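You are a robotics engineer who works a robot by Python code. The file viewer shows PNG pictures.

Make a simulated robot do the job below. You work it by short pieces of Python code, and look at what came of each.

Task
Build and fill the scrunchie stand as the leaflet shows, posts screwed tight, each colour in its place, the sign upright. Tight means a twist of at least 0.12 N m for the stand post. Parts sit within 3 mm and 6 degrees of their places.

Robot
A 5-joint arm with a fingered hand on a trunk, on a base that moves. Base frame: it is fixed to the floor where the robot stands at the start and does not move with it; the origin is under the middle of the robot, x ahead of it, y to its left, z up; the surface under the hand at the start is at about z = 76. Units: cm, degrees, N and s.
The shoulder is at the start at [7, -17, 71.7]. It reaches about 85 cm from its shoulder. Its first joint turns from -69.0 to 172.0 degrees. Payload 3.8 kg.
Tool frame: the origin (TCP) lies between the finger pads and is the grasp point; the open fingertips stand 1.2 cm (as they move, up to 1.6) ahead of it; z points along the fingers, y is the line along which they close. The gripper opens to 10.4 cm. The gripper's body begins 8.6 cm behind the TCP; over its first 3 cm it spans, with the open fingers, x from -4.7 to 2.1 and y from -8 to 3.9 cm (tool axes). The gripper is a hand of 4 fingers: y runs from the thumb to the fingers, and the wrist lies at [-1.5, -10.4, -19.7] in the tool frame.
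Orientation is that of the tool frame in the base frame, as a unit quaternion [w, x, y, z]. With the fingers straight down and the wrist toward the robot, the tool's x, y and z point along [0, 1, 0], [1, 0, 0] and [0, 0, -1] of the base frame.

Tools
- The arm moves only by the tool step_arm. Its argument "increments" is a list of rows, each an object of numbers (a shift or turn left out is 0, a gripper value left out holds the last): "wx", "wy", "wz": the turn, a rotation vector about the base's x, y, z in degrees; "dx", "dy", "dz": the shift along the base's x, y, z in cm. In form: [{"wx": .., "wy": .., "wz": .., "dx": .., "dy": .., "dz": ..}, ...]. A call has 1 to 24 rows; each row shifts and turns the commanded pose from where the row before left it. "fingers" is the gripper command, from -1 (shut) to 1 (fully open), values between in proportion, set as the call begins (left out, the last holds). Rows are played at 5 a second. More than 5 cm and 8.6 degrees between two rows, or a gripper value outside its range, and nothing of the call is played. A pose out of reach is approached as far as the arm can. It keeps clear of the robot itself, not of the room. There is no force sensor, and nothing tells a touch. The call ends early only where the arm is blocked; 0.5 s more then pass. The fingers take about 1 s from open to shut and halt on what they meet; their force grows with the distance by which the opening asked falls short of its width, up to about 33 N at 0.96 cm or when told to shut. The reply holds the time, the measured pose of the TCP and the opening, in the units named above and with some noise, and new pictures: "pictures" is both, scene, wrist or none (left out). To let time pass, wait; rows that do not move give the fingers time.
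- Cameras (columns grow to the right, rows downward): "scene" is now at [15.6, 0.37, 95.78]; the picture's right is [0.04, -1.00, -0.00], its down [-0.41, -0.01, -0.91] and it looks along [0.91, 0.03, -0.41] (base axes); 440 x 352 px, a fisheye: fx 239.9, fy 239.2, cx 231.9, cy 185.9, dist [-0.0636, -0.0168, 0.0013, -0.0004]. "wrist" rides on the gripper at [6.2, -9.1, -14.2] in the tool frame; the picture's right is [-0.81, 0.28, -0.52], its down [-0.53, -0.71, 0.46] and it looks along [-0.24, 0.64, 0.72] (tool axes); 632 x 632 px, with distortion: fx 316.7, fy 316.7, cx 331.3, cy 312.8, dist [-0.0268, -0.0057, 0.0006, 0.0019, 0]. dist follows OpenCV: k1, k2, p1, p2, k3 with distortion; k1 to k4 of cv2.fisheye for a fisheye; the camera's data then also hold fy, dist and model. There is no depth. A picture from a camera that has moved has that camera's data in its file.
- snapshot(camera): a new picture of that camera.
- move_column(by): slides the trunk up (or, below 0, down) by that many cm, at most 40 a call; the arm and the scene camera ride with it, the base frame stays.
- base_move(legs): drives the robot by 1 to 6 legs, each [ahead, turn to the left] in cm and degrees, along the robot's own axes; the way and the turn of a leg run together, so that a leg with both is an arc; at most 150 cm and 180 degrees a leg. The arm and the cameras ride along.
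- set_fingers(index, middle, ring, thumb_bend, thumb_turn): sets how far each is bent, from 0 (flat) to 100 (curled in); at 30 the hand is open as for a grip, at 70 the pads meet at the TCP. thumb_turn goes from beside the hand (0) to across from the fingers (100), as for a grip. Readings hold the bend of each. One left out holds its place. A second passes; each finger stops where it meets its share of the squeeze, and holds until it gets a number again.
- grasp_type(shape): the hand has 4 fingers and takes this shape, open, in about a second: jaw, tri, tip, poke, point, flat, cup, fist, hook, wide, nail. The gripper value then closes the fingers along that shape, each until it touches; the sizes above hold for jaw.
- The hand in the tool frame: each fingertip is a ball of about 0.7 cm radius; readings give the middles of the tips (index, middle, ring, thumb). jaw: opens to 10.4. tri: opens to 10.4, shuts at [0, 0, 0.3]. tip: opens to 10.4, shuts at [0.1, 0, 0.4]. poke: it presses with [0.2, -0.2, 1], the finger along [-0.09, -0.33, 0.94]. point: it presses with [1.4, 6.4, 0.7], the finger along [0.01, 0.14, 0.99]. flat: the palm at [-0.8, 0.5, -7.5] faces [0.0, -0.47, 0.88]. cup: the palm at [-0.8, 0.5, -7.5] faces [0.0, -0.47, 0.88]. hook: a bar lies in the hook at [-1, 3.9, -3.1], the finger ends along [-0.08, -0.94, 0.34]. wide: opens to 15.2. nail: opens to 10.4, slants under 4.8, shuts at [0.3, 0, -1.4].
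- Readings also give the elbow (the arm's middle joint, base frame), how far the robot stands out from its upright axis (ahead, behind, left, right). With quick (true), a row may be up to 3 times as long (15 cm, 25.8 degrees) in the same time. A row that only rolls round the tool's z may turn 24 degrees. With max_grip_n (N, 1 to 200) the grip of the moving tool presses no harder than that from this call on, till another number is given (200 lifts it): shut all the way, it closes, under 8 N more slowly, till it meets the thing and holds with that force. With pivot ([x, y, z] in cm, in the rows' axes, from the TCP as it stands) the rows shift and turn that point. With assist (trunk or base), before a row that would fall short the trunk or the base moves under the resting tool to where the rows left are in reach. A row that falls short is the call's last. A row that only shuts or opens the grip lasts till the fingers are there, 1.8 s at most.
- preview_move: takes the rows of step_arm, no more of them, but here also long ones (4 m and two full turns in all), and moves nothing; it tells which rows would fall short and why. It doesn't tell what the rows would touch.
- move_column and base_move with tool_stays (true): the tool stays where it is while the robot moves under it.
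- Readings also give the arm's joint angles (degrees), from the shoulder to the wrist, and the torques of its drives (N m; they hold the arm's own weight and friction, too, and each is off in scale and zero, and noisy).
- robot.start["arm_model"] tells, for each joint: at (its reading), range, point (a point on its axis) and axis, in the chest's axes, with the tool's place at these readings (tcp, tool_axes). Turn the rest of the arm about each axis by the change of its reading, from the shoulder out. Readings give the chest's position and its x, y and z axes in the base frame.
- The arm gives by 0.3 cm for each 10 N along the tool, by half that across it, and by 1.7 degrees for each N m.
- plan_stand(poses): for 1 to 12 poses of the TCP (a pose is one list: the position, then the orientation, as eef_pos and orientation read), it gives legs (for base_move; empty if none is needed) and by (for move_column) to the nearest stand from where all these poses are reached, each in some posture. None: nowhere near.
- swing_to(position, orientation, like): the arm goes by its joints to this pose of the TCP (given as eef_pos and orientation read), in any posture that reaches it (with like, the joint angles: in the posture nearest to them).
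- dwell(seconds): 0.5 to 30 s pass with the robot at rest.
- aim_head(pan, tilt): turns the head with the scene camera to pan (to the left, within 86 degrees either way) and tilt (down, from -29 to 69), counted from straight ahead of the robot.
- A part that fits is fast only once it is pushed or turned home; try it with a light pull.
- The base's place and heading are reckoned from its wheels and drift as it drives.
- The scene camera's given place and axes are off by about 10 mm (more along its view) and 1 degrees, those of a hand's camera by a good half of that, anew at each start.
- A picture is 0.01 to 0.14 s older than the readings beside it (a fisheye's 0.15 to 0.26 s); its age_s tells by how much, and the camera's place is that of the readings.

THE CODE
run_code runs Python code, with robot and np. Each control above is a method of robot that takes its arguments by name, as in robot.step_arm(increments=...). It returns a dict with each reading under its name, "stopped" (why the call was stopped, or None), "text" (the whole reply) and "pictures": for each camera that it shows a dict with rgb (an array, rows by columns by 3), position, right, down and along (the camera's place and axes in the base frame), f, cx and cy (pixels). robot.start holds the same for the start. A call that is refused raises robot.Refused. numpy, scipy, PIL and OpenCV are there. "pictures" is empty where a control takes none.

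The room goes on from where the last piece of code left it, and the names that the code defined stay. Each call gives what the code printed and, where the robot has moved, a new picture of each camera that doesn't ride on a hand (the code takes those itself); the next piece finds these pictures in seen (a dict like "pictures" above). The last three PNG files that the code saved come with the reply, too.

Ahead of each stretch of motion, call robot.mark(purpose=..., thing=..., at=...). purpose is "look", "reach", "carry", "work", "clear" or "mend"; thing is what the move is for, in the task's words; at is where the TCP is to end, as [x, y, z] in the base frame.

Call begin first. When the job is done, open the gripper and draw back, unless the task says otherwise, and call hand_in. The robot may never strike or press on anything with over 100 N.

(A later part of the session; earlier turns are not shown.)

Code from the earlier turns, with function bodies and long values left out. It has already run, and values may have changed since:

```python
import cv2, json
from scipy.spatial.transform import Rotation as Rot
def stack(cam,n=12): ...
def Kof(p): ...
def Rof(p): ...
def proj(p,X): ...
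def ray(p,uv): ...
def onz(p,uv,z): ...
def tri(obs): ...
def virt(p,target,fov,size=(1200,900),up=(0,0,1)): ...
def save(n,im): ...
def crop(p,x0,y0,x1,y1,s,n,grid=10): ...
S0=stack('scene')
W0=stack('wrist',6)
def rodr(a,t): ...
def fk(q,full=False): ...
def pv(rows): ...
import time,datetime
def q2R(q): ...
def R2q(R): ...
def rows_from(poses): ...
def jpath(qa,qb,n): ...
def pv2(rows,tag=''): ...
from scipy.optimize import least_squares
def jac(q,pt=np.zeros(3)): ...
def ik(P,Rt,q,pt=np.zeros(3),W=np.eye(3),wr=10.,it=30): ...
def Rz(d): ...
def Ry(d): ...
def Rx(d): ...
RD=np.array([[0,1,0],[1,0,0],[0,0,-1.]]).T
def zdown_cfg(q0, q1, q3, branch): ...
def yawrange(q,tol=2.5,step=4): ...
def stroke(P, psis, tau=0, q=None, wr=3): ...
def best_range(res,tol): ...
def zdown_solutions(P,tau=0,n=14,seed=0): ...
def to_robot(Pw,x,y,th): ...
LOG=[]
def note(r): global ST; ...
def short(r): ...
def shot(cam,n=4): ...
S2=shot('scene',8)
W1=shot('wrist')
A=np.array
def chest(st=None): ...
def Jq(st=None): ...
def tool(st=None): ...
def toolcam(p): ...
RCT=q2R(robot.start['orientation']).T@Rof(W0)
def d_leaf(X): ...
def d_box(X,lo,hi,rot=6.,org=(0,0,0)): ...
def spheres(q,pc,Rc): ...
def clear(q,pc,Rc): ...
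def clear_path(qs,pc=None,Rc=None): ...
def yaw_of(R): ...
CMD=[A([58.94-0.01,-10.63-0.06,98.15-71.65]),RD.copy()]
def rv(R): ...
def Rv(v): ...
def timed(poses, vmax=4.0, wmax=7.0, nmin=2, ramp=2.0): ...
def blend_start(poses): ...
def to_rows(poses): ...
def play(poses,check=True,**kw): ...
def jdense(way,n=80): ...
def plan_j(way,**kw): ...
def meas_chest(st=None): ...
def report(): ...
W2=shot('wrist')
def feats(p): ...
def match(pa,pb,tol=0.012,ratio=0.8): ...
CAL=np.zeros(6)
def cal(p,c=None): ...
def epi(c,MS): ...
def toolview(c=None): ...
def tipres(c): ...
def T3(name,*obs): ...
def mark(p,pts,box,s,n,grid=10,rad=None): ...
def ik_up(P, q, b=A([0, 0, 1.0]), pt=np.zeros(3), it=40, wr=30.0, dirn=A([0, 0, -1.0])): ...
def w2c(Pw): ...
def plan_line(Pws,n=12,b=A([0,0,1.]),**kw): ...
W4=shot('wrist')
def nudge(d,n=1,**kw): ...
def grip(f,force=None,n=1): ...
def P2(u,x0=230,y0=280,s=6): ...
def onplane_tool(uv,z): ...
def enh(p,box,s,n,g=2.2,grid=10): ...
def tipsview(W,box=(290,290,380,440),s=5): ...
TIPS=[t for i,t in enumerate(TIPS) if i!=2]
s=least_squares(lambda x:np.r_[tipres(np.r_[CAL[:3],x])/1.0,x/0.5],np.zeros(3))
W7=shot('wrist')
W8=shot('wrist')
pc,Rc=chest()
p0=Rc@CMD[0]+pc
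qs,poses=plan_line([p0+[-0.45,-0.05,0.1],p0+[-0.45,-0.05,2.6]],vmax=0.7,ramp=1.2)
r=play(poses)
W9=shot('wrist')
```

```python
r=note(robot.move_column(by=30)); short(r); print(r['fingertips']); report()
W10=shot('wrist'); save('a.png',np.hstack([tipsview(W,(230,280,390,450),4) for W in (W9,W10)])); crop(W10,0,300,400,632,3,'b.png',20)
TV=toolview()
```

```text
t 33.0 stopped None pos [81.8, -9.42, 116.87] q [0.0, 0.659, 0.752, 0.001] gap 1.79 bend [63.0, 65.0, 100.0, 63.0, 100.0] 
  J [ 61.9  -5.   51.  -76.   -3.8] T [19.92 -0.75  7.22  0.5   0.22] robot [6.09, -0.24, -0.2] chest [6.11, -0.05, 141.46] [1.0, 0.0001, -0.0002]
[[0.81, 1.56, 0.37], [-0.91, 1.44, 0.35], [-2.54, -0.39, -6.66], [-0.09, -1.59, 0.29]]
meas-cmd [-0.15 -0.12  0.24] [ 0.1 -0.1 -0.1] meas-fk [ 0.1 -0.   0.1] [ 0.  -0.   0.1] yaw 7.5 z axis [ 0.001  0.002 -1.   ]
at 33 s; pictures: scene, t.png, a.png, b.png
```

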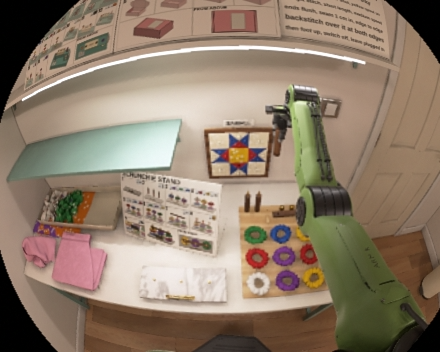

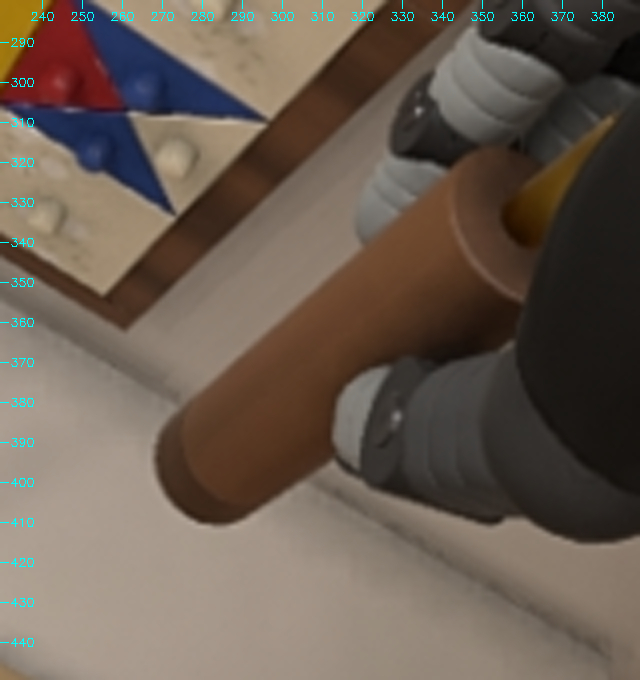

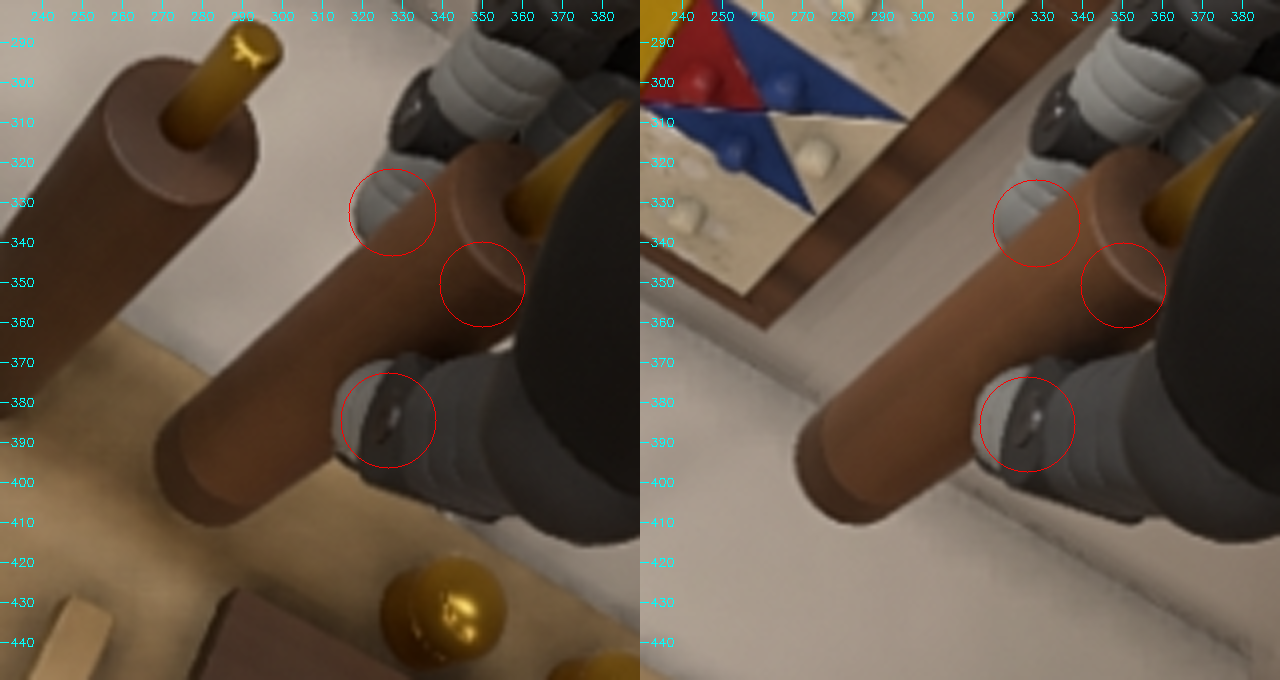

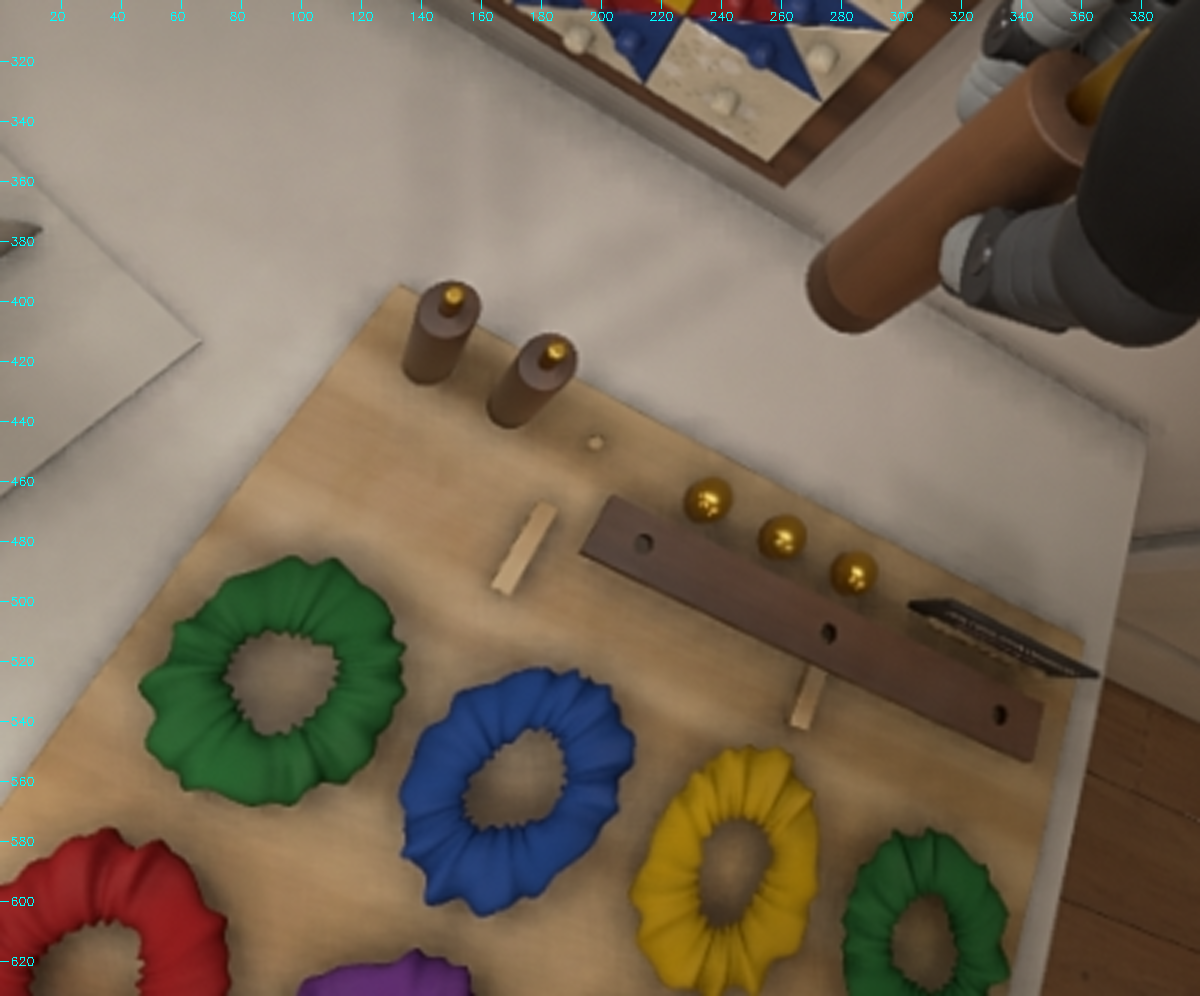

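```python
crop(S2,100,195,240,265,9,'a.png'); crop(S2,230,110,395,255,7,'b.png'); crop(W1,0,430,100,560,7,'c.png')
PIN=[T3('pin1',(W0,(274.7,186.8)),(W1,(199.5,329.7)),(W2,(228.2,282))),T3('pin2',(W0,(307.8,208)),(W1,(219.7,339)),(W2,(274.5,312.3))),T3('pin3',(W0,(338.2,228.2)),(W1,(239.3,347.8)),(W2,(317.3,340.3)))]
SH=[T3('sh1',(W0,(267.6,200.4)),(W1,(197,333.6)),(W2,(220.8,296.2))),T3('sh2',(W0,(299.2,220.8)),(W1,(217,343)),(W2,(264.3,324))),T3('sh3',(W0,(329.3,239.5)),(W1,(236,351.5)),(W2,(305.3,350)))]
BBL=T3('boardBL',(W0,(225.8,229)),(W1,(179.8,337)),(W2,(181.3,310.2)))
```

```text
pin1 [80.89 -0.21 89.52] [[0.4, 0.2], [0.2, -0.1], [-1.1, -0.0]]
pin2 [81.33 -4.66 89.6 ] [[0.4, 0.2], [0.1, -0.1], [-0.9, -0.1]]
pin3 [81.92 -9.11 89.48] [[0.5, 0.2], [-0.1, -0.1], [-0.5, -0.2]]
sh1 [80.94 -0.19 87.22] [[0.1, 0.2], [0.4, 0.2], [-1.0, -0.8]]
sh2 [81.39 -4.66 87.23] [[0.3, 0.1], [0.1, -0.0], [-0.6, -0.2]]
sh3 [81.87 -9.1  87.29] [[0.1, 0.0], [0.1, 0.1], [-0.3, -0.3]]
boardBL [83.03  3.37 76.76] [[0.3, 0.2], [-0.1, -0.0], [-0.1, -0.1]]
at 33 s; pictures: a.png, b.png, c.png
```

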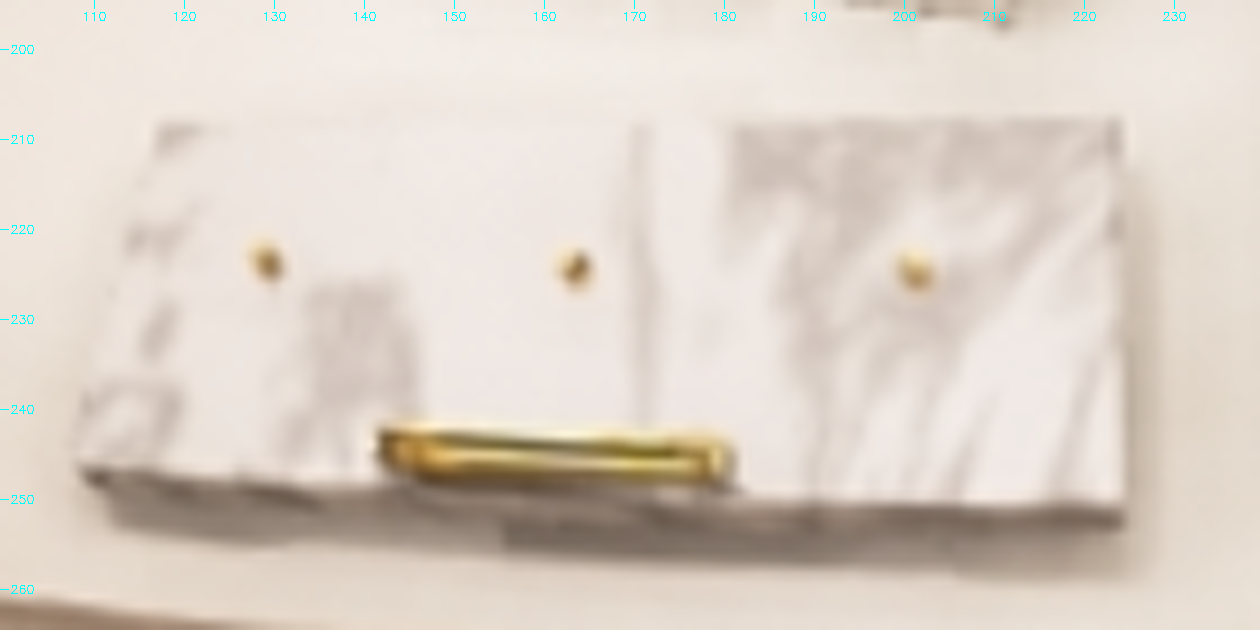

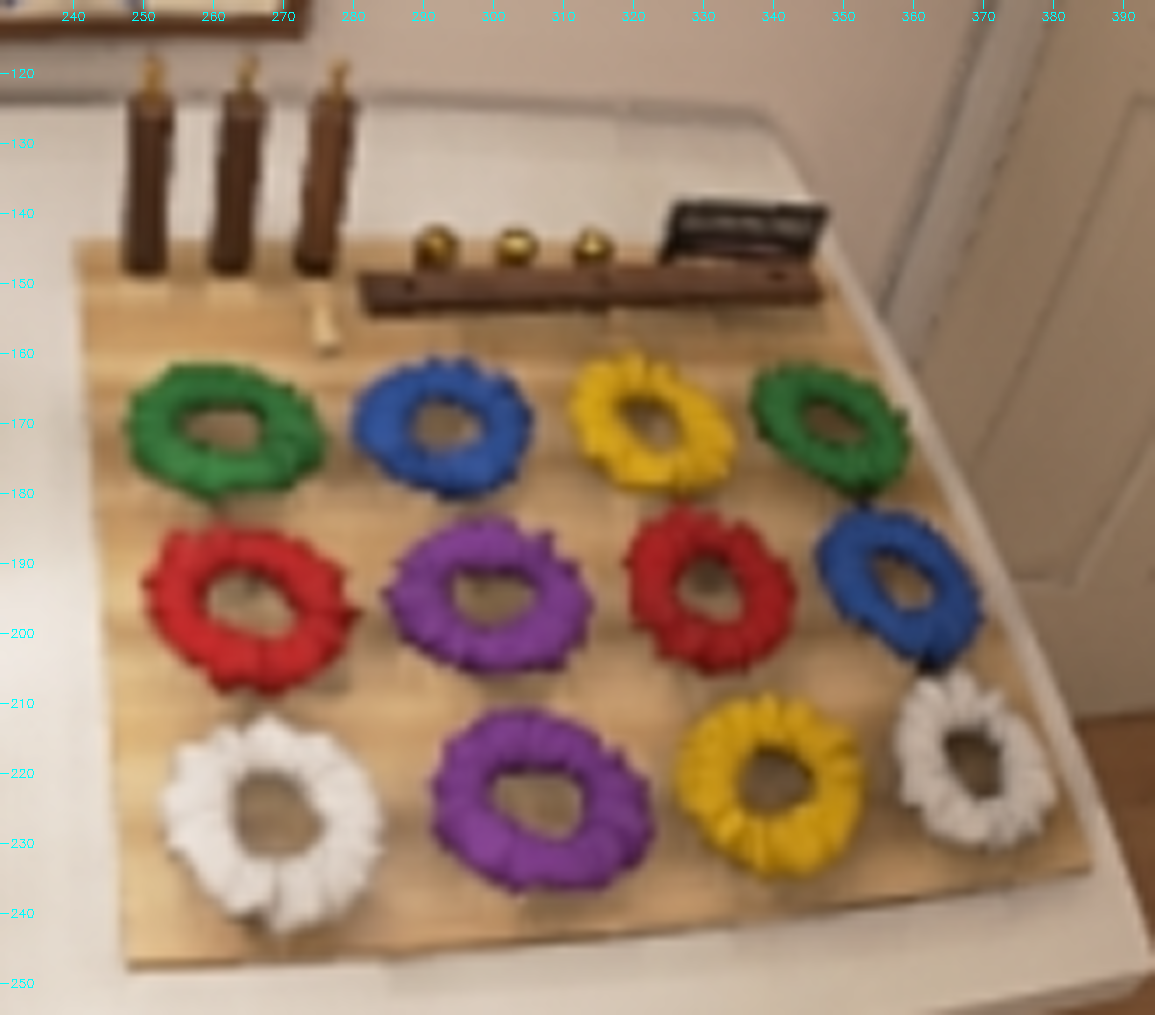

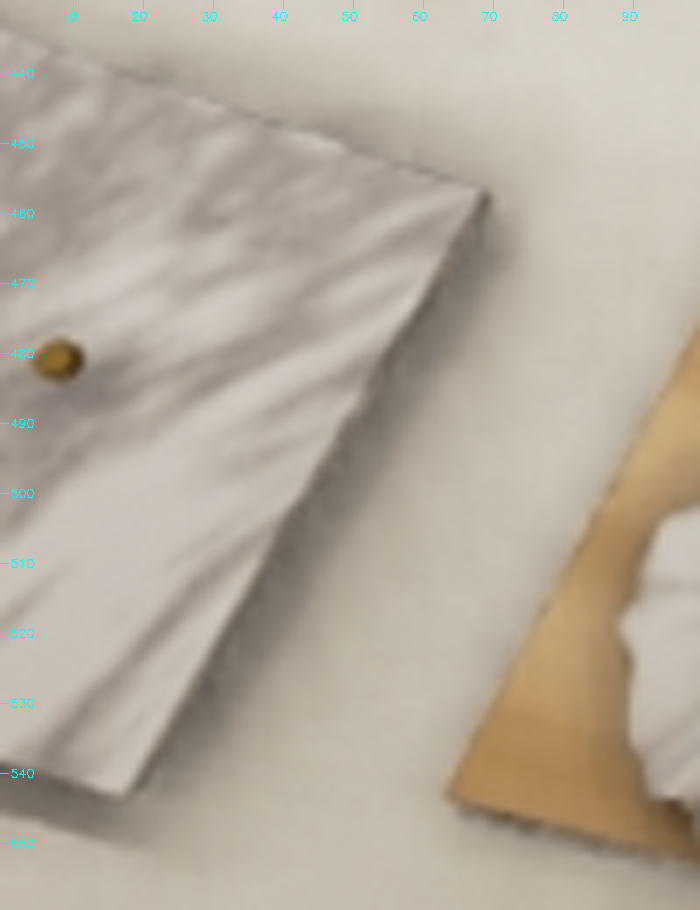

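```python
SCAL=np.zeros(6)
def cal(p,c=None,sc=None):
    q=dict(p)
    if p['model']=='fisheye':
        c=SCAL if sc is None else sc; R=Rof(p); Rn=R@Rv(np.radians(c[:3])); q['right'],q['down'],q['along']=Rn.T; q['position']=p['position']+R@c[3:6]; return q
    c=CAL if c is None else c
    Rt=toolcam(p); Rn=Rt@Rv(np.radians(c[:3]))@RCT
    q['right'],q['down'],q['along']=Rn.T; q['position']=p['position']+Rt@c[3:6]; return q
OB={'pin1':[(W0,(274.7,186.8)),(W1,(199.5,329.7)),(W2,(228.2,282)),(S0,(241.5,106.3)),(S2,(251.3,118.3))],
'pin3':[(W0,(338.2,228.2)),(W1,(239.3,347.8)),(W2,(317.3,340.3)),(S0,(273.5,105.8)),(S2,(278,118.5))],
'BBL':[(W0,(225.8,229)),(W1,(179.8,337)),(W2,(181.3,310.2)),(S0,(228.7,147.8)),(S2,(240,143.8))],
'BFL':[(W0,(7,591)),(W1,(63.3,543.3)),(S0,(246.3,233.2)),(S2,(247.5,247))],
'MBR':[(W0,(24,400)),(W1,(68.8,456.7)),(S0,(204,188)),(S2,(224.3,207.7))],
'MFR':[(W1,(17.3,543.5)),(S0,(201.5,232.7)),(S2,(224.3,250.7))],
'studR':[(W1,(7.5,480.8)),(S0,(164,197.7)),(S2,(201,223))],
'studM':[(S0,(105.7,199.3)),(S2,(163,222.8))],'studL':[(S0,(62,200)),(S2,(128.7,222.3))],
'MFL':[(S0,(28,226.5)),(S2,(107.5,246.3))],
'BFR':[(W1,(295,595)),(S2,(385.8,233.5))],
'leafTR':[(W0,(188,18)),(W1,(137.5,307)),(S0,(202.5,59)),(S2,(219,95))],
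'frameTR':[(W0,(464,51)),(W1,(305.5,247.5)),(W2,(517,106)),(S0,(268,50)),(S2,(279,53))]}
def sres(sc):
    r=[]
    for k,v in OB.items():
        ob=[(cal(p,sc=sc),A(u,float)) for p,u in v]; X,_=tri(ob)
        for p,u in ob: r.append(proj(p,X)[0]-u)
    return np.r_[np.concatenate(r),sc[:3]*0.3,sc[3:]*0.3]
s=least_squares(sres,np.zeros(6),loss='soft_l1',f_scale=0.7); SCAL=s.x; print(SCAL.round(2))
PTS={k:T3(k,*v) for k,v in OB.items()}
```

```text
[-0.8  -0.48  0.22  0.96 -0.17 -0.41]
pin1 [80.99 -0.25 89.4 ] [[0.7, 0.7], [0.5, -0.2], [-0.4, 0.2], [-0.5, -0.4], [-0.0, 0.3]]
pin3 [81.84 -9.14 89.6 ] [[1.0, 0.1], [0.1, 0.1], [0.1, 0.1], [-0.5, -0.0], [-0.1, 0.2]]
BBL [83.07  3.38 76.68] [[0.2, 0.3], [-0.2, -0.1], [-0.1, -0.1], [-0.2, 0.0], [0.2, -0.0]]
BFL [41.49 -1.31 76.82] [[-1.0, -0.7], [0.3, -0.1], [0.0, -0.3], [0.2, 0.3]]
MBR [52.71  6.   78.11] [[0.1, 1.1], [0.8, -0.0], [-0.1, -0.1], [-0.5, -0.1]]
MFR [39.37  4.43 78.24] [[0.3, 0.2], [-0.4, 0.1], [0.0, -0.1]]
studR [46.13 11.19 79.54] [[-0.1, -0.2], [-0.0, -0.1], [0.1, 0.1]]
studM [45.14 21.63 79.4 ] [[0.0, -0.0], [-0.0, 0.0]]
studL [43.9  31.98 79.42] [[-0.1, 0.1], [0.1, -0.1]]
MFL [35.94 37.2  77.83] [[-0.3, 0.2], [0.2, -0.2]]
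BFR [ 46.39 -45.1   76.58] [[-0.1, -0.1], [0.1, 0.0]]
leafTR [ 72.41   8.65 102.29] [[-0.9, -0.5], [-0.7, -0.7], [0.1, -0.0], [0.5, 0.2]]
frameTR [ 99.16  -9.25 108.49] [[-0.0, 0.1], [1.5, 1.7], [-1.1, -0.4], [-0.8, 0.0], [-0.2, -0.4]]
at 33 s; pictures: none, as the robot has not moved
```

```python
def stroke2(P,psis,Rb=np.eye(3),pt=np.zeros(3),q=None,wr=3):
    res=[]; i0=int(np.argmin(np.abs(A(psis)+70))); q0=np.array([-33,45,108,-70,98.]) if q is None else q
    for order in (range(i0,len(psis)),range(i0-1,-1,-1)):
        qq=q0.copy()
        for i in order:
            qq,ep,er=ik(np.array(P,float),Rz(psis[i])@RD@Rb,qq,pt=pt,W=np.diag([1,1,3.]),wr=wr,it=15)
            res.append((psis[i],np.hypot(er[0],er[1]),ep,qq.copy(),er))
            if i==i0: q0=qq.copy()
    res.sort(key=lambda x:x[0]); return res
from scipy.optimize import minimize
for lo,hi in ((-115,5),(-120,15),(-110,-10)):
    ps=list(np.linspace(lo,hi,13))
    o=minimize(lambda P:max(r[1]+10*r[2] for r in stroke2(P,ps)),[27.7,-43.4,-51],method='Nelder-Mead',options=dict(xatol=0.05,fatol=0.01,initial_simplex=A([27.7,-43.4,-51])+np.vstack([np.zeros(3),np.eye(3)])))
    print(lo,hi,o.x.round(2),round(o.fun,2))
    if hi==5: SW=o.x.copy()
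for r_ in stroke2(SW,list(range(-140,31,10))): print(r_[0],round(r_[1],2),round(r_[2],2),r_[3].round(0))
ps=list(np.linspace(-115,5,13))
for d in np.vstack([np.eye(3),-np.eye(3)]): print(d,round(max(r[1] for r in stroke2(SW+d,ps)),2))
```

```text
-115 5 [ 28.24 -43.51 -50.54] 0.74
-120 15 [ 27.48 -42.98 -50.57] 1.9
-110 -10 [ 28.34 -44.01 -50.9 ] 0.43
-140 6.44 2.9 [  -5.   30.   96. -114.  135.]
-130 2.97 1.11 [  -8.   31.  100. -114.  128.]
-120 1.33 0.0 [ -12.   33.  104. -112.  121.]
-110 0.22 0.0 [ -16.   35.  107. -106.  115.]
-100 0.4 0.0 [ -20.   37.  110. -100.  110.]
-90 0.61 0.0 [-23.  39. 112. -93. 104.]
-80 0.51 0.0 [-27.  41. 114. -86. 100.]
-70 0.23 0.0 [-31.  44. 115. -78.  96.]
-60 0.08 0.0 [-36.  48. 115. -70.  92.]
-50 0.28 0.0 [-40.  52. 115. -61.  89.]
-40 0.22 0.0 [-43.  56. 114. -52.  87.]
-30 0.1 0.0 [-47.  61. 112. -42.  84.]
-20 0.51 0.0 [-50.  65. 110. -33.  80.]
-10 0.66 0.0 [-52.  68. 108. -24.  76.]
0 0.07 0.0 [-53.  71. 104. -14.  71.]
10 1.78 0.02 [-54.  72. 101.  -5.  63.]
20 5.12 0.07 [-54.  71.  99.   2.  54.]
30 9.64 0.14 [-54.  71.  97.   8.  44.]
[1. 0. 0.] 2.97
[0. 1. 0.] 1.56
[0. 0. 1.] 3.02
[-1. -0. -0.] 2.56
[-0. -1. -0.] 1.65
[-0. -0. -1.] 3.38
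at 33 s; pictures: none, as the robot has not moved
```

```python
STUD={'R':A([46.15,11.2,79.4]),'M':A([45.05,21.6,79.4]),'L':A([43.95,32.0,79.4])}
def base_pose():
    pc,Rc=chest(); return pc[0],pc[1],float(np.degrees(np.arctan2(Rc[1,0],Rc[0,0])))
def arc_end(b,leg):
    x,y,th=b; d,t=leg; tr=np.radians(t); c=d*np.sinc(tr/2/np.pi)
    return x+c*np.cos(np.radians(th)+tr/2),y+c*np.sin(np.radians(th)+tr/2),th+t
def arc_for(Pw,Pr,guess=(0,80)):
    b=base_pose()
    s=least_squares(lambda l:to_robot([Pw[0],Pw[1],0],*arc_end(b,l))[:2]-A(Pr[:2]),guess); return s.x,arc_end(b,s.x)
leg,end=arc_for(STUD['L'],SW); print(leg,end)
qb=[r_[3] for r_ in stroke2(SW,[-100,-70])][0]
qs,poses=plan_j([qb]); print(len(poses),clear_path(qs))
pc,Rc=chest()
for p,R in poses[::2]: print((Rc@p+pc).round(0),R[:,2].round(2),round(yaw_of(R)))
for f in np.linspace(0,1,6):
    x,y,th=arc_end(base_pose(),leg*f); print(round(x,1),round(y,1),round(th),(Rz(th)@SW+[x,y,pc[2]]).round(1),clear_path([qb],A([x,y,pc[2]]),Rz(th)))
print(robot.preview_move(increments=to_rows(poses))['text'])
```

```text
[-2.61240778 97.64691866] (np.float64(4.590936617569415), np.float64(-1.7869968820424633), np.float64(97.6526493848939))
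20 {'leaf': 24.6, 'green': 30.1, 'upper': 1.0, 'wall': 8.9, 'table': 9.0}
[ 82.  -9. 117.] [ 0.  0. -1.] 8
[ 80. -12. 113.] [-0.05  0.05 -1.  ] 0
[ 77. -16. 107.] [-0.11  0.13 -0.99] -12
[ 73. -21. 102.] [-0.14  0.19 -0.97] -25
[ 68. -25.  98.] [-0.15  0.24 -0.96] -38
[ 62. -29.  94.] [-0.14  0.26 -0.96] -51
[ 56. -33.  92.] [-0.11  0.25 -0.96] -64
[ 50. -37.  90.] [-0.08  0.21 -0.97] -77
[ 43. -40.  90.] [-0.04  0.13 -0.99] -88
[ 36. -43.  91.] [-0.01  0.03 -1.  ] -98
6.1 -0.0 0 [ 34.4 -43.6  90.9] {'leaf': 50.6, 'green': 61.0, 'upper': 44.3, 'wall': 55.2, 'table': 13.5}
5.6 -0.1 20 [ 46.8 -31.7  90.9] {'leaf': 34.2, 'green': 45.8, 'upper': 37.2, 'wall': 44.5, 'table': 11.1}
5.1 -0.4 39 [ 54.5 -16.4  90.9] {'leaf': 19.4, 'green': 29.3, 'upper': 33.5, 'wall': 38.6, 'table': 11.1}
4.8 -0.8 59 [56.7  0.7 90.9] {'leaf': 12.3, 'green': 16.7, 'upper': 32.8, 'wall': 35.0, 'table': 11.1}
4.6 -1.3 78 [53.  17.4 90.9] {'leaf': 7.9, 'green': 16.9, 'upper': 33.2, 'wall': 35.6, 'table': 11.1}
4.6 -1.8 98 [43.9 32.  90.9] {'leaf': 17.0, 'green': 21.5, 'upper': 32.5, 'wall': 42.3, 'table': 11.1}
every row is in reach
fingertips at the last pose, as now bent (base frame): [[34.8, -45.3, 90.8], [33.0, -44.7, 90.9], [31.8, -42.7, 97.8], [34.5, -42.0, 90.9]]
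at 33 s; pictures: scene
```

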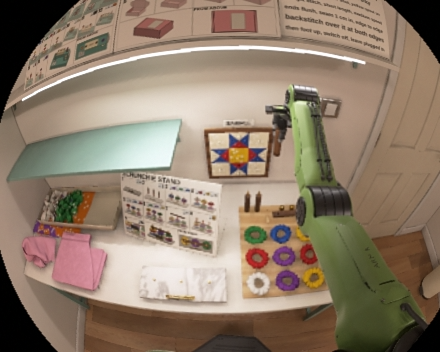

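```python
r=play(poses); short(r); report()
W11=shot('wrist')
def drive(legs):
    r=note(robot.base_move(legs=[[float(a),float(b)] for a,b in legs])); short(r); print('base',np.round(base_pose(),2)); return r
leg,end=arc_for(STUD['L'],SW); r=drive([leg]); report()
W12=shot('wrist'); mark(W12,list(STUD.values()),(0,0,632,632),2,'a.png',20); crop(W11,0,0,632,632,1,'b.png',40)
```

```text
t 37.2 stopped None pos [34.35, -43.68, 91.27] q [-0.001, 0.996, -0.086, 0.001] gap 1.82 bend [62.0, 66.0, 100.0, 63.0, 100.0] 
  J [ -19.9   37.   110.5 -100.3  109.8] T [ 2.52  8.21  5.34 -0.34  0.17] robot [6.09, -0.24, -0.2] chest [6.1, -0.05, 141.46] [1.0, 0.0001, -0.0002]
meas-cmd [ 0.01 -0.13  0.36] [-0.3 -0.1  0.1] meas-fk [ 0.07 -0.03  0.06] [ 0.  -0.  -0.1] yaw -99.9 z axis [ 0.002  0.002 -1.   ]
t 41.6 stopped None pos [44.43, 31.54, 91.22] q [0.0, 0.723, 0.69, 0.0] gap 1.75 bend [63.0, 65.0, 100.0, 63.0, 100.0] 
  J [ -19.9   37.1  110.4 -100.3  109.8] T [ 1.46  8.75  5.77 -0.17  0.24] robot [4.87, -1.92, 97.0] chest [4.48, -1.8, 141.54] [-0.1242, 0.9923, -0.0002]
base [ 4.48 -1.8  97.13]
meas-cmd [-0.11 -0.28  0.23] [-0.4  0.   0.2] meas-fk [-0.03 -0.07 -0.08] [0.1 0.  0. ] yaw -2.7 z axis [ 0.  0. -1.]
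at 42 s; pictures: scene, a.png, b.png
```

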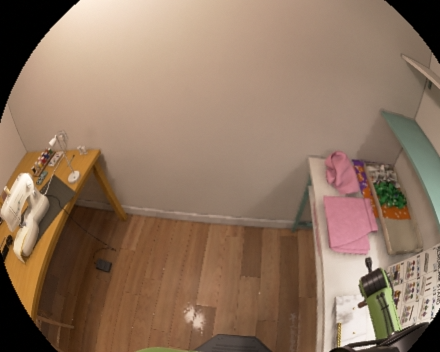

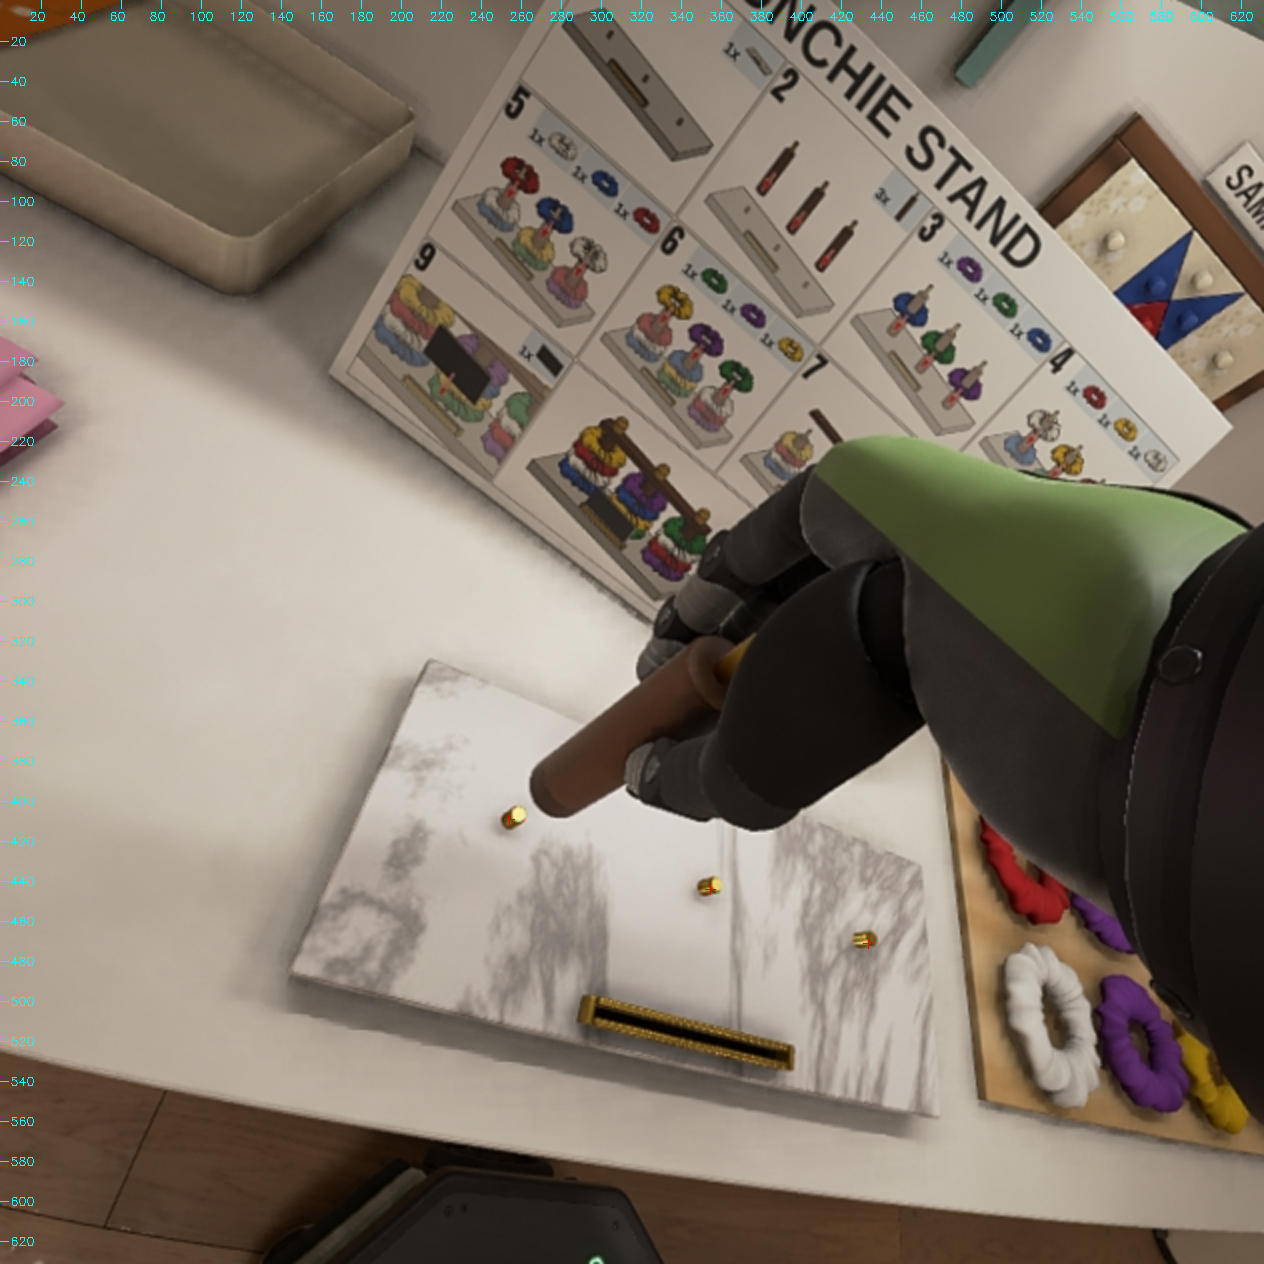

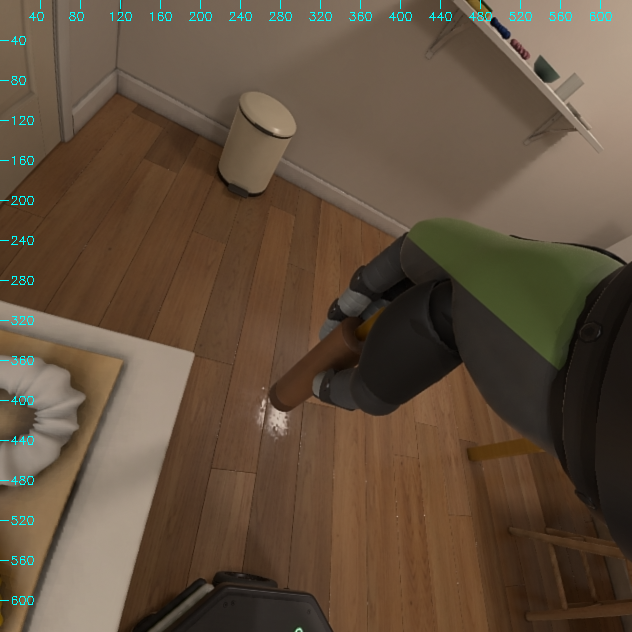

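```python
def ortho(p,o,ux,uy,w,h,s):
    u,v=np.meshgrid(np.arange(int(w*s))/s,np.arange(int(h*s))/s)
    X=A(o)+u.reshape(-1,1)*A(ux)+v.reshape(-1,1)*A(uy)
    uv=proj(cal(p),X).reshape(u.shape+(2,)).astype(np.float32)
    return cv2.remap(p['rgb'],uv[...,0],uv[...,1],cv2.INTER_CUBIC)
TL,TR,BL=A([77.3,49.8,102.3]),A([72.4,8.65,102.3]),A([63.2,51.6,76.3])
ux=(TR-TL)/np.linalg.norm(TR-TL); uy=(BL-TL)/np.linalg.norm(BL-TL)
im=ortho(W12,TL-ux-uy,ux,uy,44,32,34); save('a.png',np.clip(im*1.5,0,255).astype(np.uint8))
im=ortho(W0,TL+ux*26-uy,ux,uy,18,32,34); save('b.png',np.clip(im*1.4,0,255).astype(np.uint8))
```

```text
at 42 s; pictures: a.png, b.png
```

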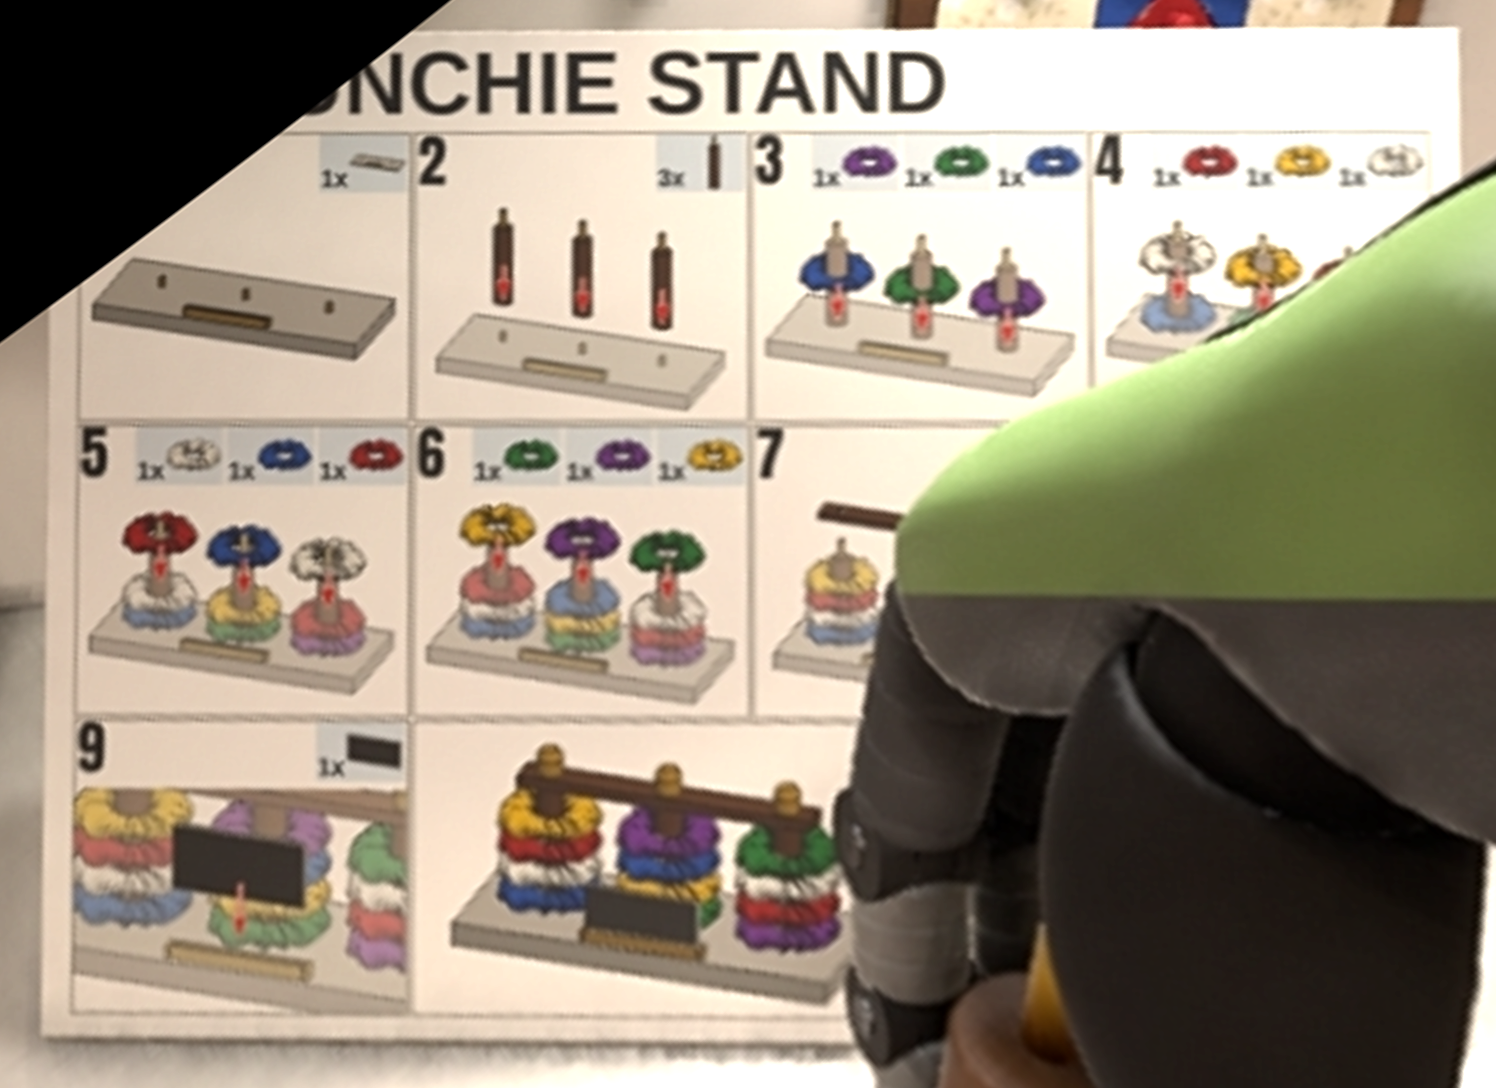

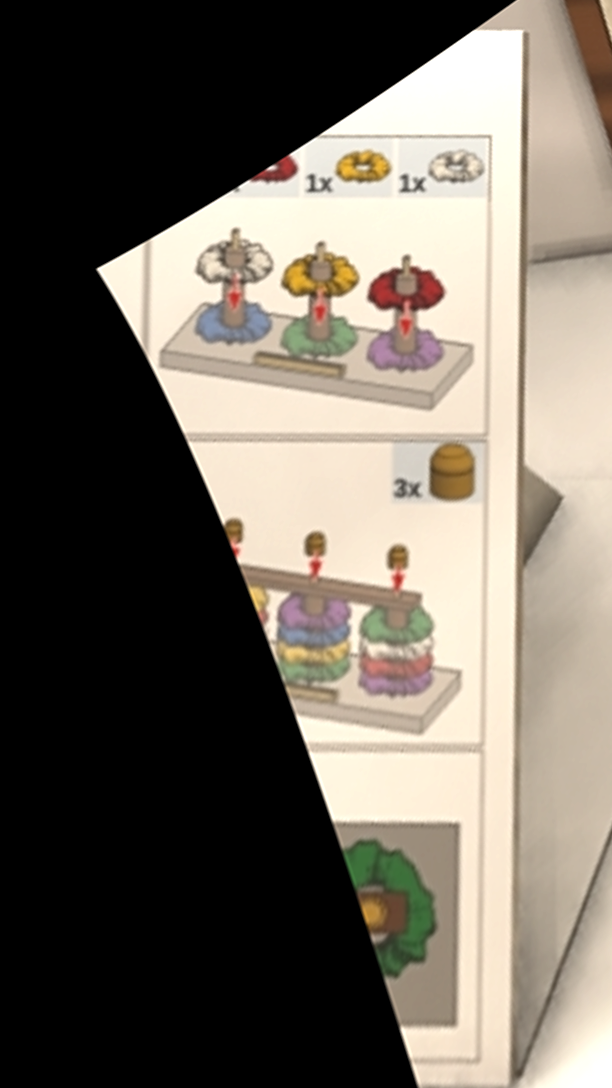

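```python
def cmd_psi(): return yaw_of(CMD[1])
def plan_twist(psi1,P1=None,Rb=np.eye(3),pt=np.zeros(3),wmax=7.5,ramp=1.5,n=None,vmax=3.):
    psi0=yaw_of(CMD[1]@Rb.T); P0=CMD[0]+CMD[1]@pt; P1=P0 if P1 is None else A(P1,float)
    n=n or max(4,int(abs(psi1-psi0)/3)); q=Jq(); qs=[]; worst=0
    for s in np.linspace(0,1,n+1):
        q,ep,er=ik(P0+(P1-P0)*s,Rz(psi0+(psi1-psi0)*s)@RD@Rb,q,pt=pt,W=np.diag([1,1,3.]),wr=3,it=20); qs.append(q); worst=max(worst,np.hypot(er[0],er[1])+10*ep)
    print('twist %.0f -> %.0f worst tilt %.2f'%(psi0,psi1,worst))
    return qs,timed(blend_start([fk(q) for q in qs]),wmax=wmax,ramp=ramp,vmax=vmax)
qs,poses=plan_twist(-48); print(clear_path(qs)); r=play(poses); short(r); report(); W13=shot('wrist')
qs,poses=plan_twist(5); print(clear_path(qs)); r=play(poses); short(r); report(); W14=shot('wrist')
mark(W13,list(STUD.values()),(0,0,632,632),2,'a.png',20); mark(W14,list(STUD.values()),(0,0,632,632),2,'b.png',20)
```

```text
twist -100 -> -48 worst tilt 0.63
{'leaf': 16.8, 'green': 20.9, 'upper': 21.7, 'wall': 41.7, 'table': 11.1}
t 43.8 stopped None pos [44.46, 31.6, 91.26] q [0.0, 0.347, 0.938, 0.004] gap 1.82 bend [63.0, 66.0, 100.0, 63.0, 100.0] 
  J [-41.2  53.9 114.9 -58.6  89.9] T [-0.48  8.05  4.47 -0.11  0.24] robot [4.87, -1.92, 97.0] chest [4.5, -1.82, 141.54] [-0.1241, 0.9923, 0.0]
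meas-cmd [-0.04 -0.3   0.27] [-0.  -0.2  0.3] meas-fk [-0.   -0.1   0.01] [ 0.  -0.  -0.1] yaw 49.4 z axis [ 0.003  0.008 -1.   ]
twist -48 -> 5 worst tilt 0.74
{'leaf': 18.0, 'green': 15.3, 'upper': 12.2, 'wall': 36.6, 'table': 11.1}
PREVIEW: would fall short: row 5, 8 (row 5: the arm can't take that pose from this posture; short by 0.3 cm and 8.0 degrees; no clear posture reaches the last pose from here; it does with the base -20.0 cm ahead and 0.0 to the left and the trunk moved by -15.0; with assist the robot looks for a place from which the rows are in reach)
Traceback (most recent call last):
  File "code38", line 11, in <module>
    qs,poses=plan_twist(5); print(clear_path(qs)); r=play(poses); short(r); report(); W14=shot('wrist')
                                                                  ~~~~~^^^
  File "code14", line 8, in short
    print('t',r['t'],'stopped',r['stopped'],'pos',r['eef_pos'],'q',r['orientation'],'gap',r['finger_gap'],'bend',r['bend'],'\n  J',np.array(r['joint angles'])[JI],'T',np.array(r['joint torques'])[JI],'robot',r['robot x, y, heading'],'chest',r['chest position'],r['chest axes'][0])
              ~^^^^^
TypeError: 'NoneType' object is not subscriptable
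at 44 s; pictures: scene
```

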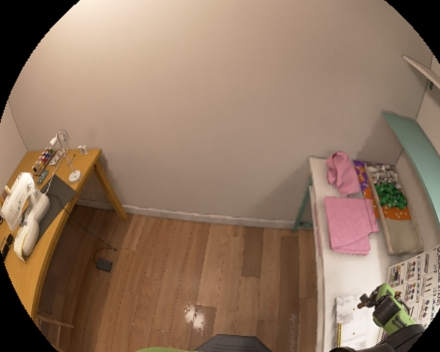

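```python
def pvp(poses,tag=''):
    t=robot.preview_move(increments=to_rows(poses)[:24])['text'].split('\n')[0]; print(tag,t[:170]); return 'every row' in t
for tgt in (-30,-25,-20,-15,-10,-5,0,5):
    qs,poses=plan_twist(tgt,wmax=3); pvp(poses,str(tgt))
for tgt in (-100,-110,-115,-120,-125):
    qs,poses=plan_twist(tgt,wmax=5); pvp(poses,str(tgt))
for r_ in stroke2(SW,list(range(-120,11,10))):
    p,R,Jv,Jw,_=jac(r_[3]); print(r_[0],np.linalg.svd(np.vstack([Jv,20*Jw]))[1].round(1))
```

```text
twist -48 -> -30 worst tilt 0.29
-30 every row is in reach
twist -48 -> -25 worst tilt 0.33
-25 every row is in reach
twist -48 -> -20 worst tilt 0.54
-20 every row is in reach
twist -48 -> -15 worst tilt 0.68
-15 would fall short: row 11 (row 11: the arm can't take that pose from this posture; short by 0.3 cm and 3.0 degrees; no clear posture reaches the last pose from here; it do
twist -48 -> -10 worst tilt 0.71
-10 would fall short: row 11 (row 11: the arm can't take that pose from this posture; short by 0.3 cm and 3.0 degrees; no clear posture reaches the last pose from here; with 
twist -48 -> -5 worst tilt 0.72
-5 would fall short: row 10 (row 10: the arm can't take that pose from this posture; short by 0.2 cm and 3.0 degrees; no clear posture reaches the last pose from here; it do
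twist -48 -> 0 worst tilt 0.72
0 would fall short: row 11 (row 11: the arm can't take that pose from this posture; short by 0.3 cm and 3.0 degrees; no clear posture reaches the last pose from here; with 
twist -48 -> 5 worst tilt 0.74
5 would fall short: row 11 (row 11: the arm can't take that pose from this posture; short by 0.3 cm and 3.0 degrees; no clear posture reaches the last pose from here; it do
twist -48 -> -100 worst tilt 0.63
-100 every row is in reach
twist -48 -> -110 worst tilt 0.63
-110 every row is in reach
twist -48 -> -115 worst tilt 0.74
-115 every row is in reach
twist -48 -> -120 worst tilt 1.38
-120 every row is in reach
twist -48 -> -125 worst tilt 3.57
-125 every row is in reach
-120 [73.3 55.3 21.5 18.4 12. ]
-110 [73.8 53.9 22.4 18.  11.5]
-100 [74.2 52.5 23.2 17.5 10.8]
-90 [74.6 51.2 24.1 17.  10. ]
-80 [74.8 50.1 25.  16.4  9.1]
-70 [74.9 49.4 25.8 15.7  8.3]
-60 [74.7 49.1 26.6 14.8  7.5]
-50 [74.4 49.4 27.2 13.8  6.8]
-40 [73.7 50.4 27.6 12.7  6.3]
-30 [72.7 51.9 27.8 11.6  6.2]
-20 [71.6 53.5 27.8 10.7  6.5]
-10 [70.6 55.1 27.6 10.   7.1]
0 [69.8 56.2 27.3  9.5  8.1]
10 [69.4 56.7 26.9  9.3  9.1]
at 44 s; pictures: scene
```

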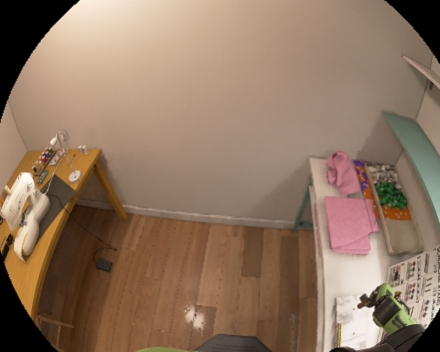

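```python
KEY='fingertips at the last pose, as now bent (base frame)'
def est_cmd(n=6):
    rg=np.random.default_rng(1); Xs=[];Rs=[]
    for i in range(n):
        for w in ([0,0,0],[0,0,179],[179,0,0]):
            d=(A([i,(i*5+2)%n,(i*7+1)%n])+0.5)/n*0.1-0.05
            r=robot.preview_move(increments=[dict(dx=float(d[0]),dy=float(d[1]),dz=float(d[2]),wx=w[0],wy=w[1],wz=w[2])])
            Xs.append(A(r[KEY])-d); Rs.append(Rv(np.radians(w)))
    M=np.vstack([np.hstack([np.eye(3)]+[R if j==k else np.zeros((3,3)) for j in range(4)]) for R in Rs for k in range(4)])
    x=np.linalg.lstsq(M,np.concatenate([X.ravel() for X in Xs]),rcond=None)[0]
    p=x[:3]; V=x[3:].reshape(4,3); Rr,_=Rot.align_vectors(V,A(ST['fingertips']))
    return p,Rr.as_matrix(),np.abs(V-A(ST['fingertips'])@Rr.as_matrix().T).max()
t0=time.time(); p,R,e=est_cmd(); print(time.time()-t0,p.round(3),e)
pm,Rm=tool(); pc,Rc=chest()
print('cmd-meas',(p-pm).round(2),np.degrees(rv(R@Rm.T)).round(2),'cmd-mine',(Rc.T@(p-pc)-CMD[0]).round(2),np.degrees(rv(Rc.T@R@CMD[1].T)).round(2))
D=[(Jq(l),*meas_chest(l)) for l in LOG]
for q,p_,R_ in D[::2]:
    pf,Rf=fk(q); print(q,(p_-pf).round(2),np.degrees(rv(R_@Rf.T)).round(2))
```

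```text
7.8540380001068115 [44.39  31.601 91.248] 0.08891504215355847
cmd-meas [-0.07  0.   -0.01] [ 0.46 -0.85  1.74] cmd-mine [-0.03 -0.24  0.26] [-0.92 -0.55  2.01]
[ 126.8   -4.5   24.4 -114.2    4.5] [-0.05  0.11 -0.03] [ 0.07 -0.1  -0.01]
[ 72.5  -5.4  48.3 -83.8  -2.5] [ 0.07 -0.08 -0.15] [-0.04  0.01 -0.09]
[ 72.6  -5.4  48.  -83.7  -2.4] [ 0.13 -0.17  0.13] [-0.17 -0.02 -0.02]
[ 62.6  -5.   44.  -69.6  -3.4] [ 0.04 -0.24 -0.14] [-0.1   0.12 -0.1 ]
[ 62.7  -4.9  44.  -69.8  -3.4] [0.02 0.13 0.05] [-0.05  0.01 -0.02]
[ 61.6  -5.   46.4 -71.1  -3.5] [-0.07 -0.14 -0.02] [ 0.06  0.05 -0.15]
[ 61.9  -5.1  50.8 -75.8  -3.8] [ 0.05 -0.01  0.12] [-0.03 -0.04  0.  ]
[ -19.9   37.   110.5 -100.3  109.8] [ 0.07 -0.03  0.06] [ 0.05 -0.02 -0.08]
[-41.2  53.9 114.9 -58.6  89.9] [-0.   -0.1   0.01] [ 0.02 -0.   -0.05]
at 44 s; pictures: scene
```

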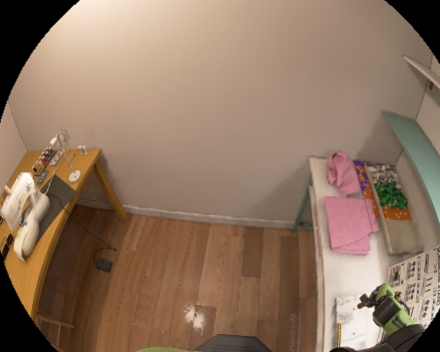

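```python
def sync(ori=True,n=4,verbose=True):
    p,_,_=est_cmd(n); pc,Rc=chest(); pm,Rm=meas_chest(); new=Rc.T@(p-pc)
    if verbose: print('sync: cmd-mine',(new-CMD[0]).round(2),'meas-cmd',(pm-new).round(2))
    CMD[0]=new
    if ori:
        Rf=fk(Jq())[1]; CMD[1]=Rv(0.5*rv(Rf@Rm.T))@Rm
sync()
for tgt in (5,0,-5,-10,-15,-20):
    qs,poses=plan_twist(tgt,P1=SW)
    if pvp(poses,str(tgt)): break
r=play(poses); short(r); report(); sync(); W14=shot('wrist')
mark(W13,list(STUD.values()),(0,0,632,632),2,'a.png',20); mark(W14,list(STUD.values()),(0,0,632,632),2,'b.png',20)
```

```text
sync: cmd-mine [-0.03 -0.23  0.25] meas-cmd [-0.01 -0.07  0.01]
twist -48 -> 5 worst tilt 0.91
5 every row is in reach
t 45.9 stopped None pos [44.12, 31.74, 91.01] q [0.001, -0.105, 0.994, 0.007] gap 1.7 bend [63.0, 65.0, 100.0, 64.0, 100.0] 
  J [-53.2  70.9 102.9 -10.   66.9] T [0.11 8.32 2.74 0.29 0.23] robot [4.87, -1.92, 97.0] chest [4.5, -1.82, 141.54] [-0.1241, 0.9923, 0.0]
meas-cmd [0.14 0.02 0.01] [-0.1 -0.1 -0.1] meas-fk [ 0.08 -0.01  0.04] [0.1 0.1 0.1] yaw 102.1 z axis [ 0.001  0.014 -1.   ]
sync: cmd-mine [ 0.   -0.01 -0.02] meas-cmd [0.14 0.02 0.03]
at 46 s; pictures: scene, a.png, b.png
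```

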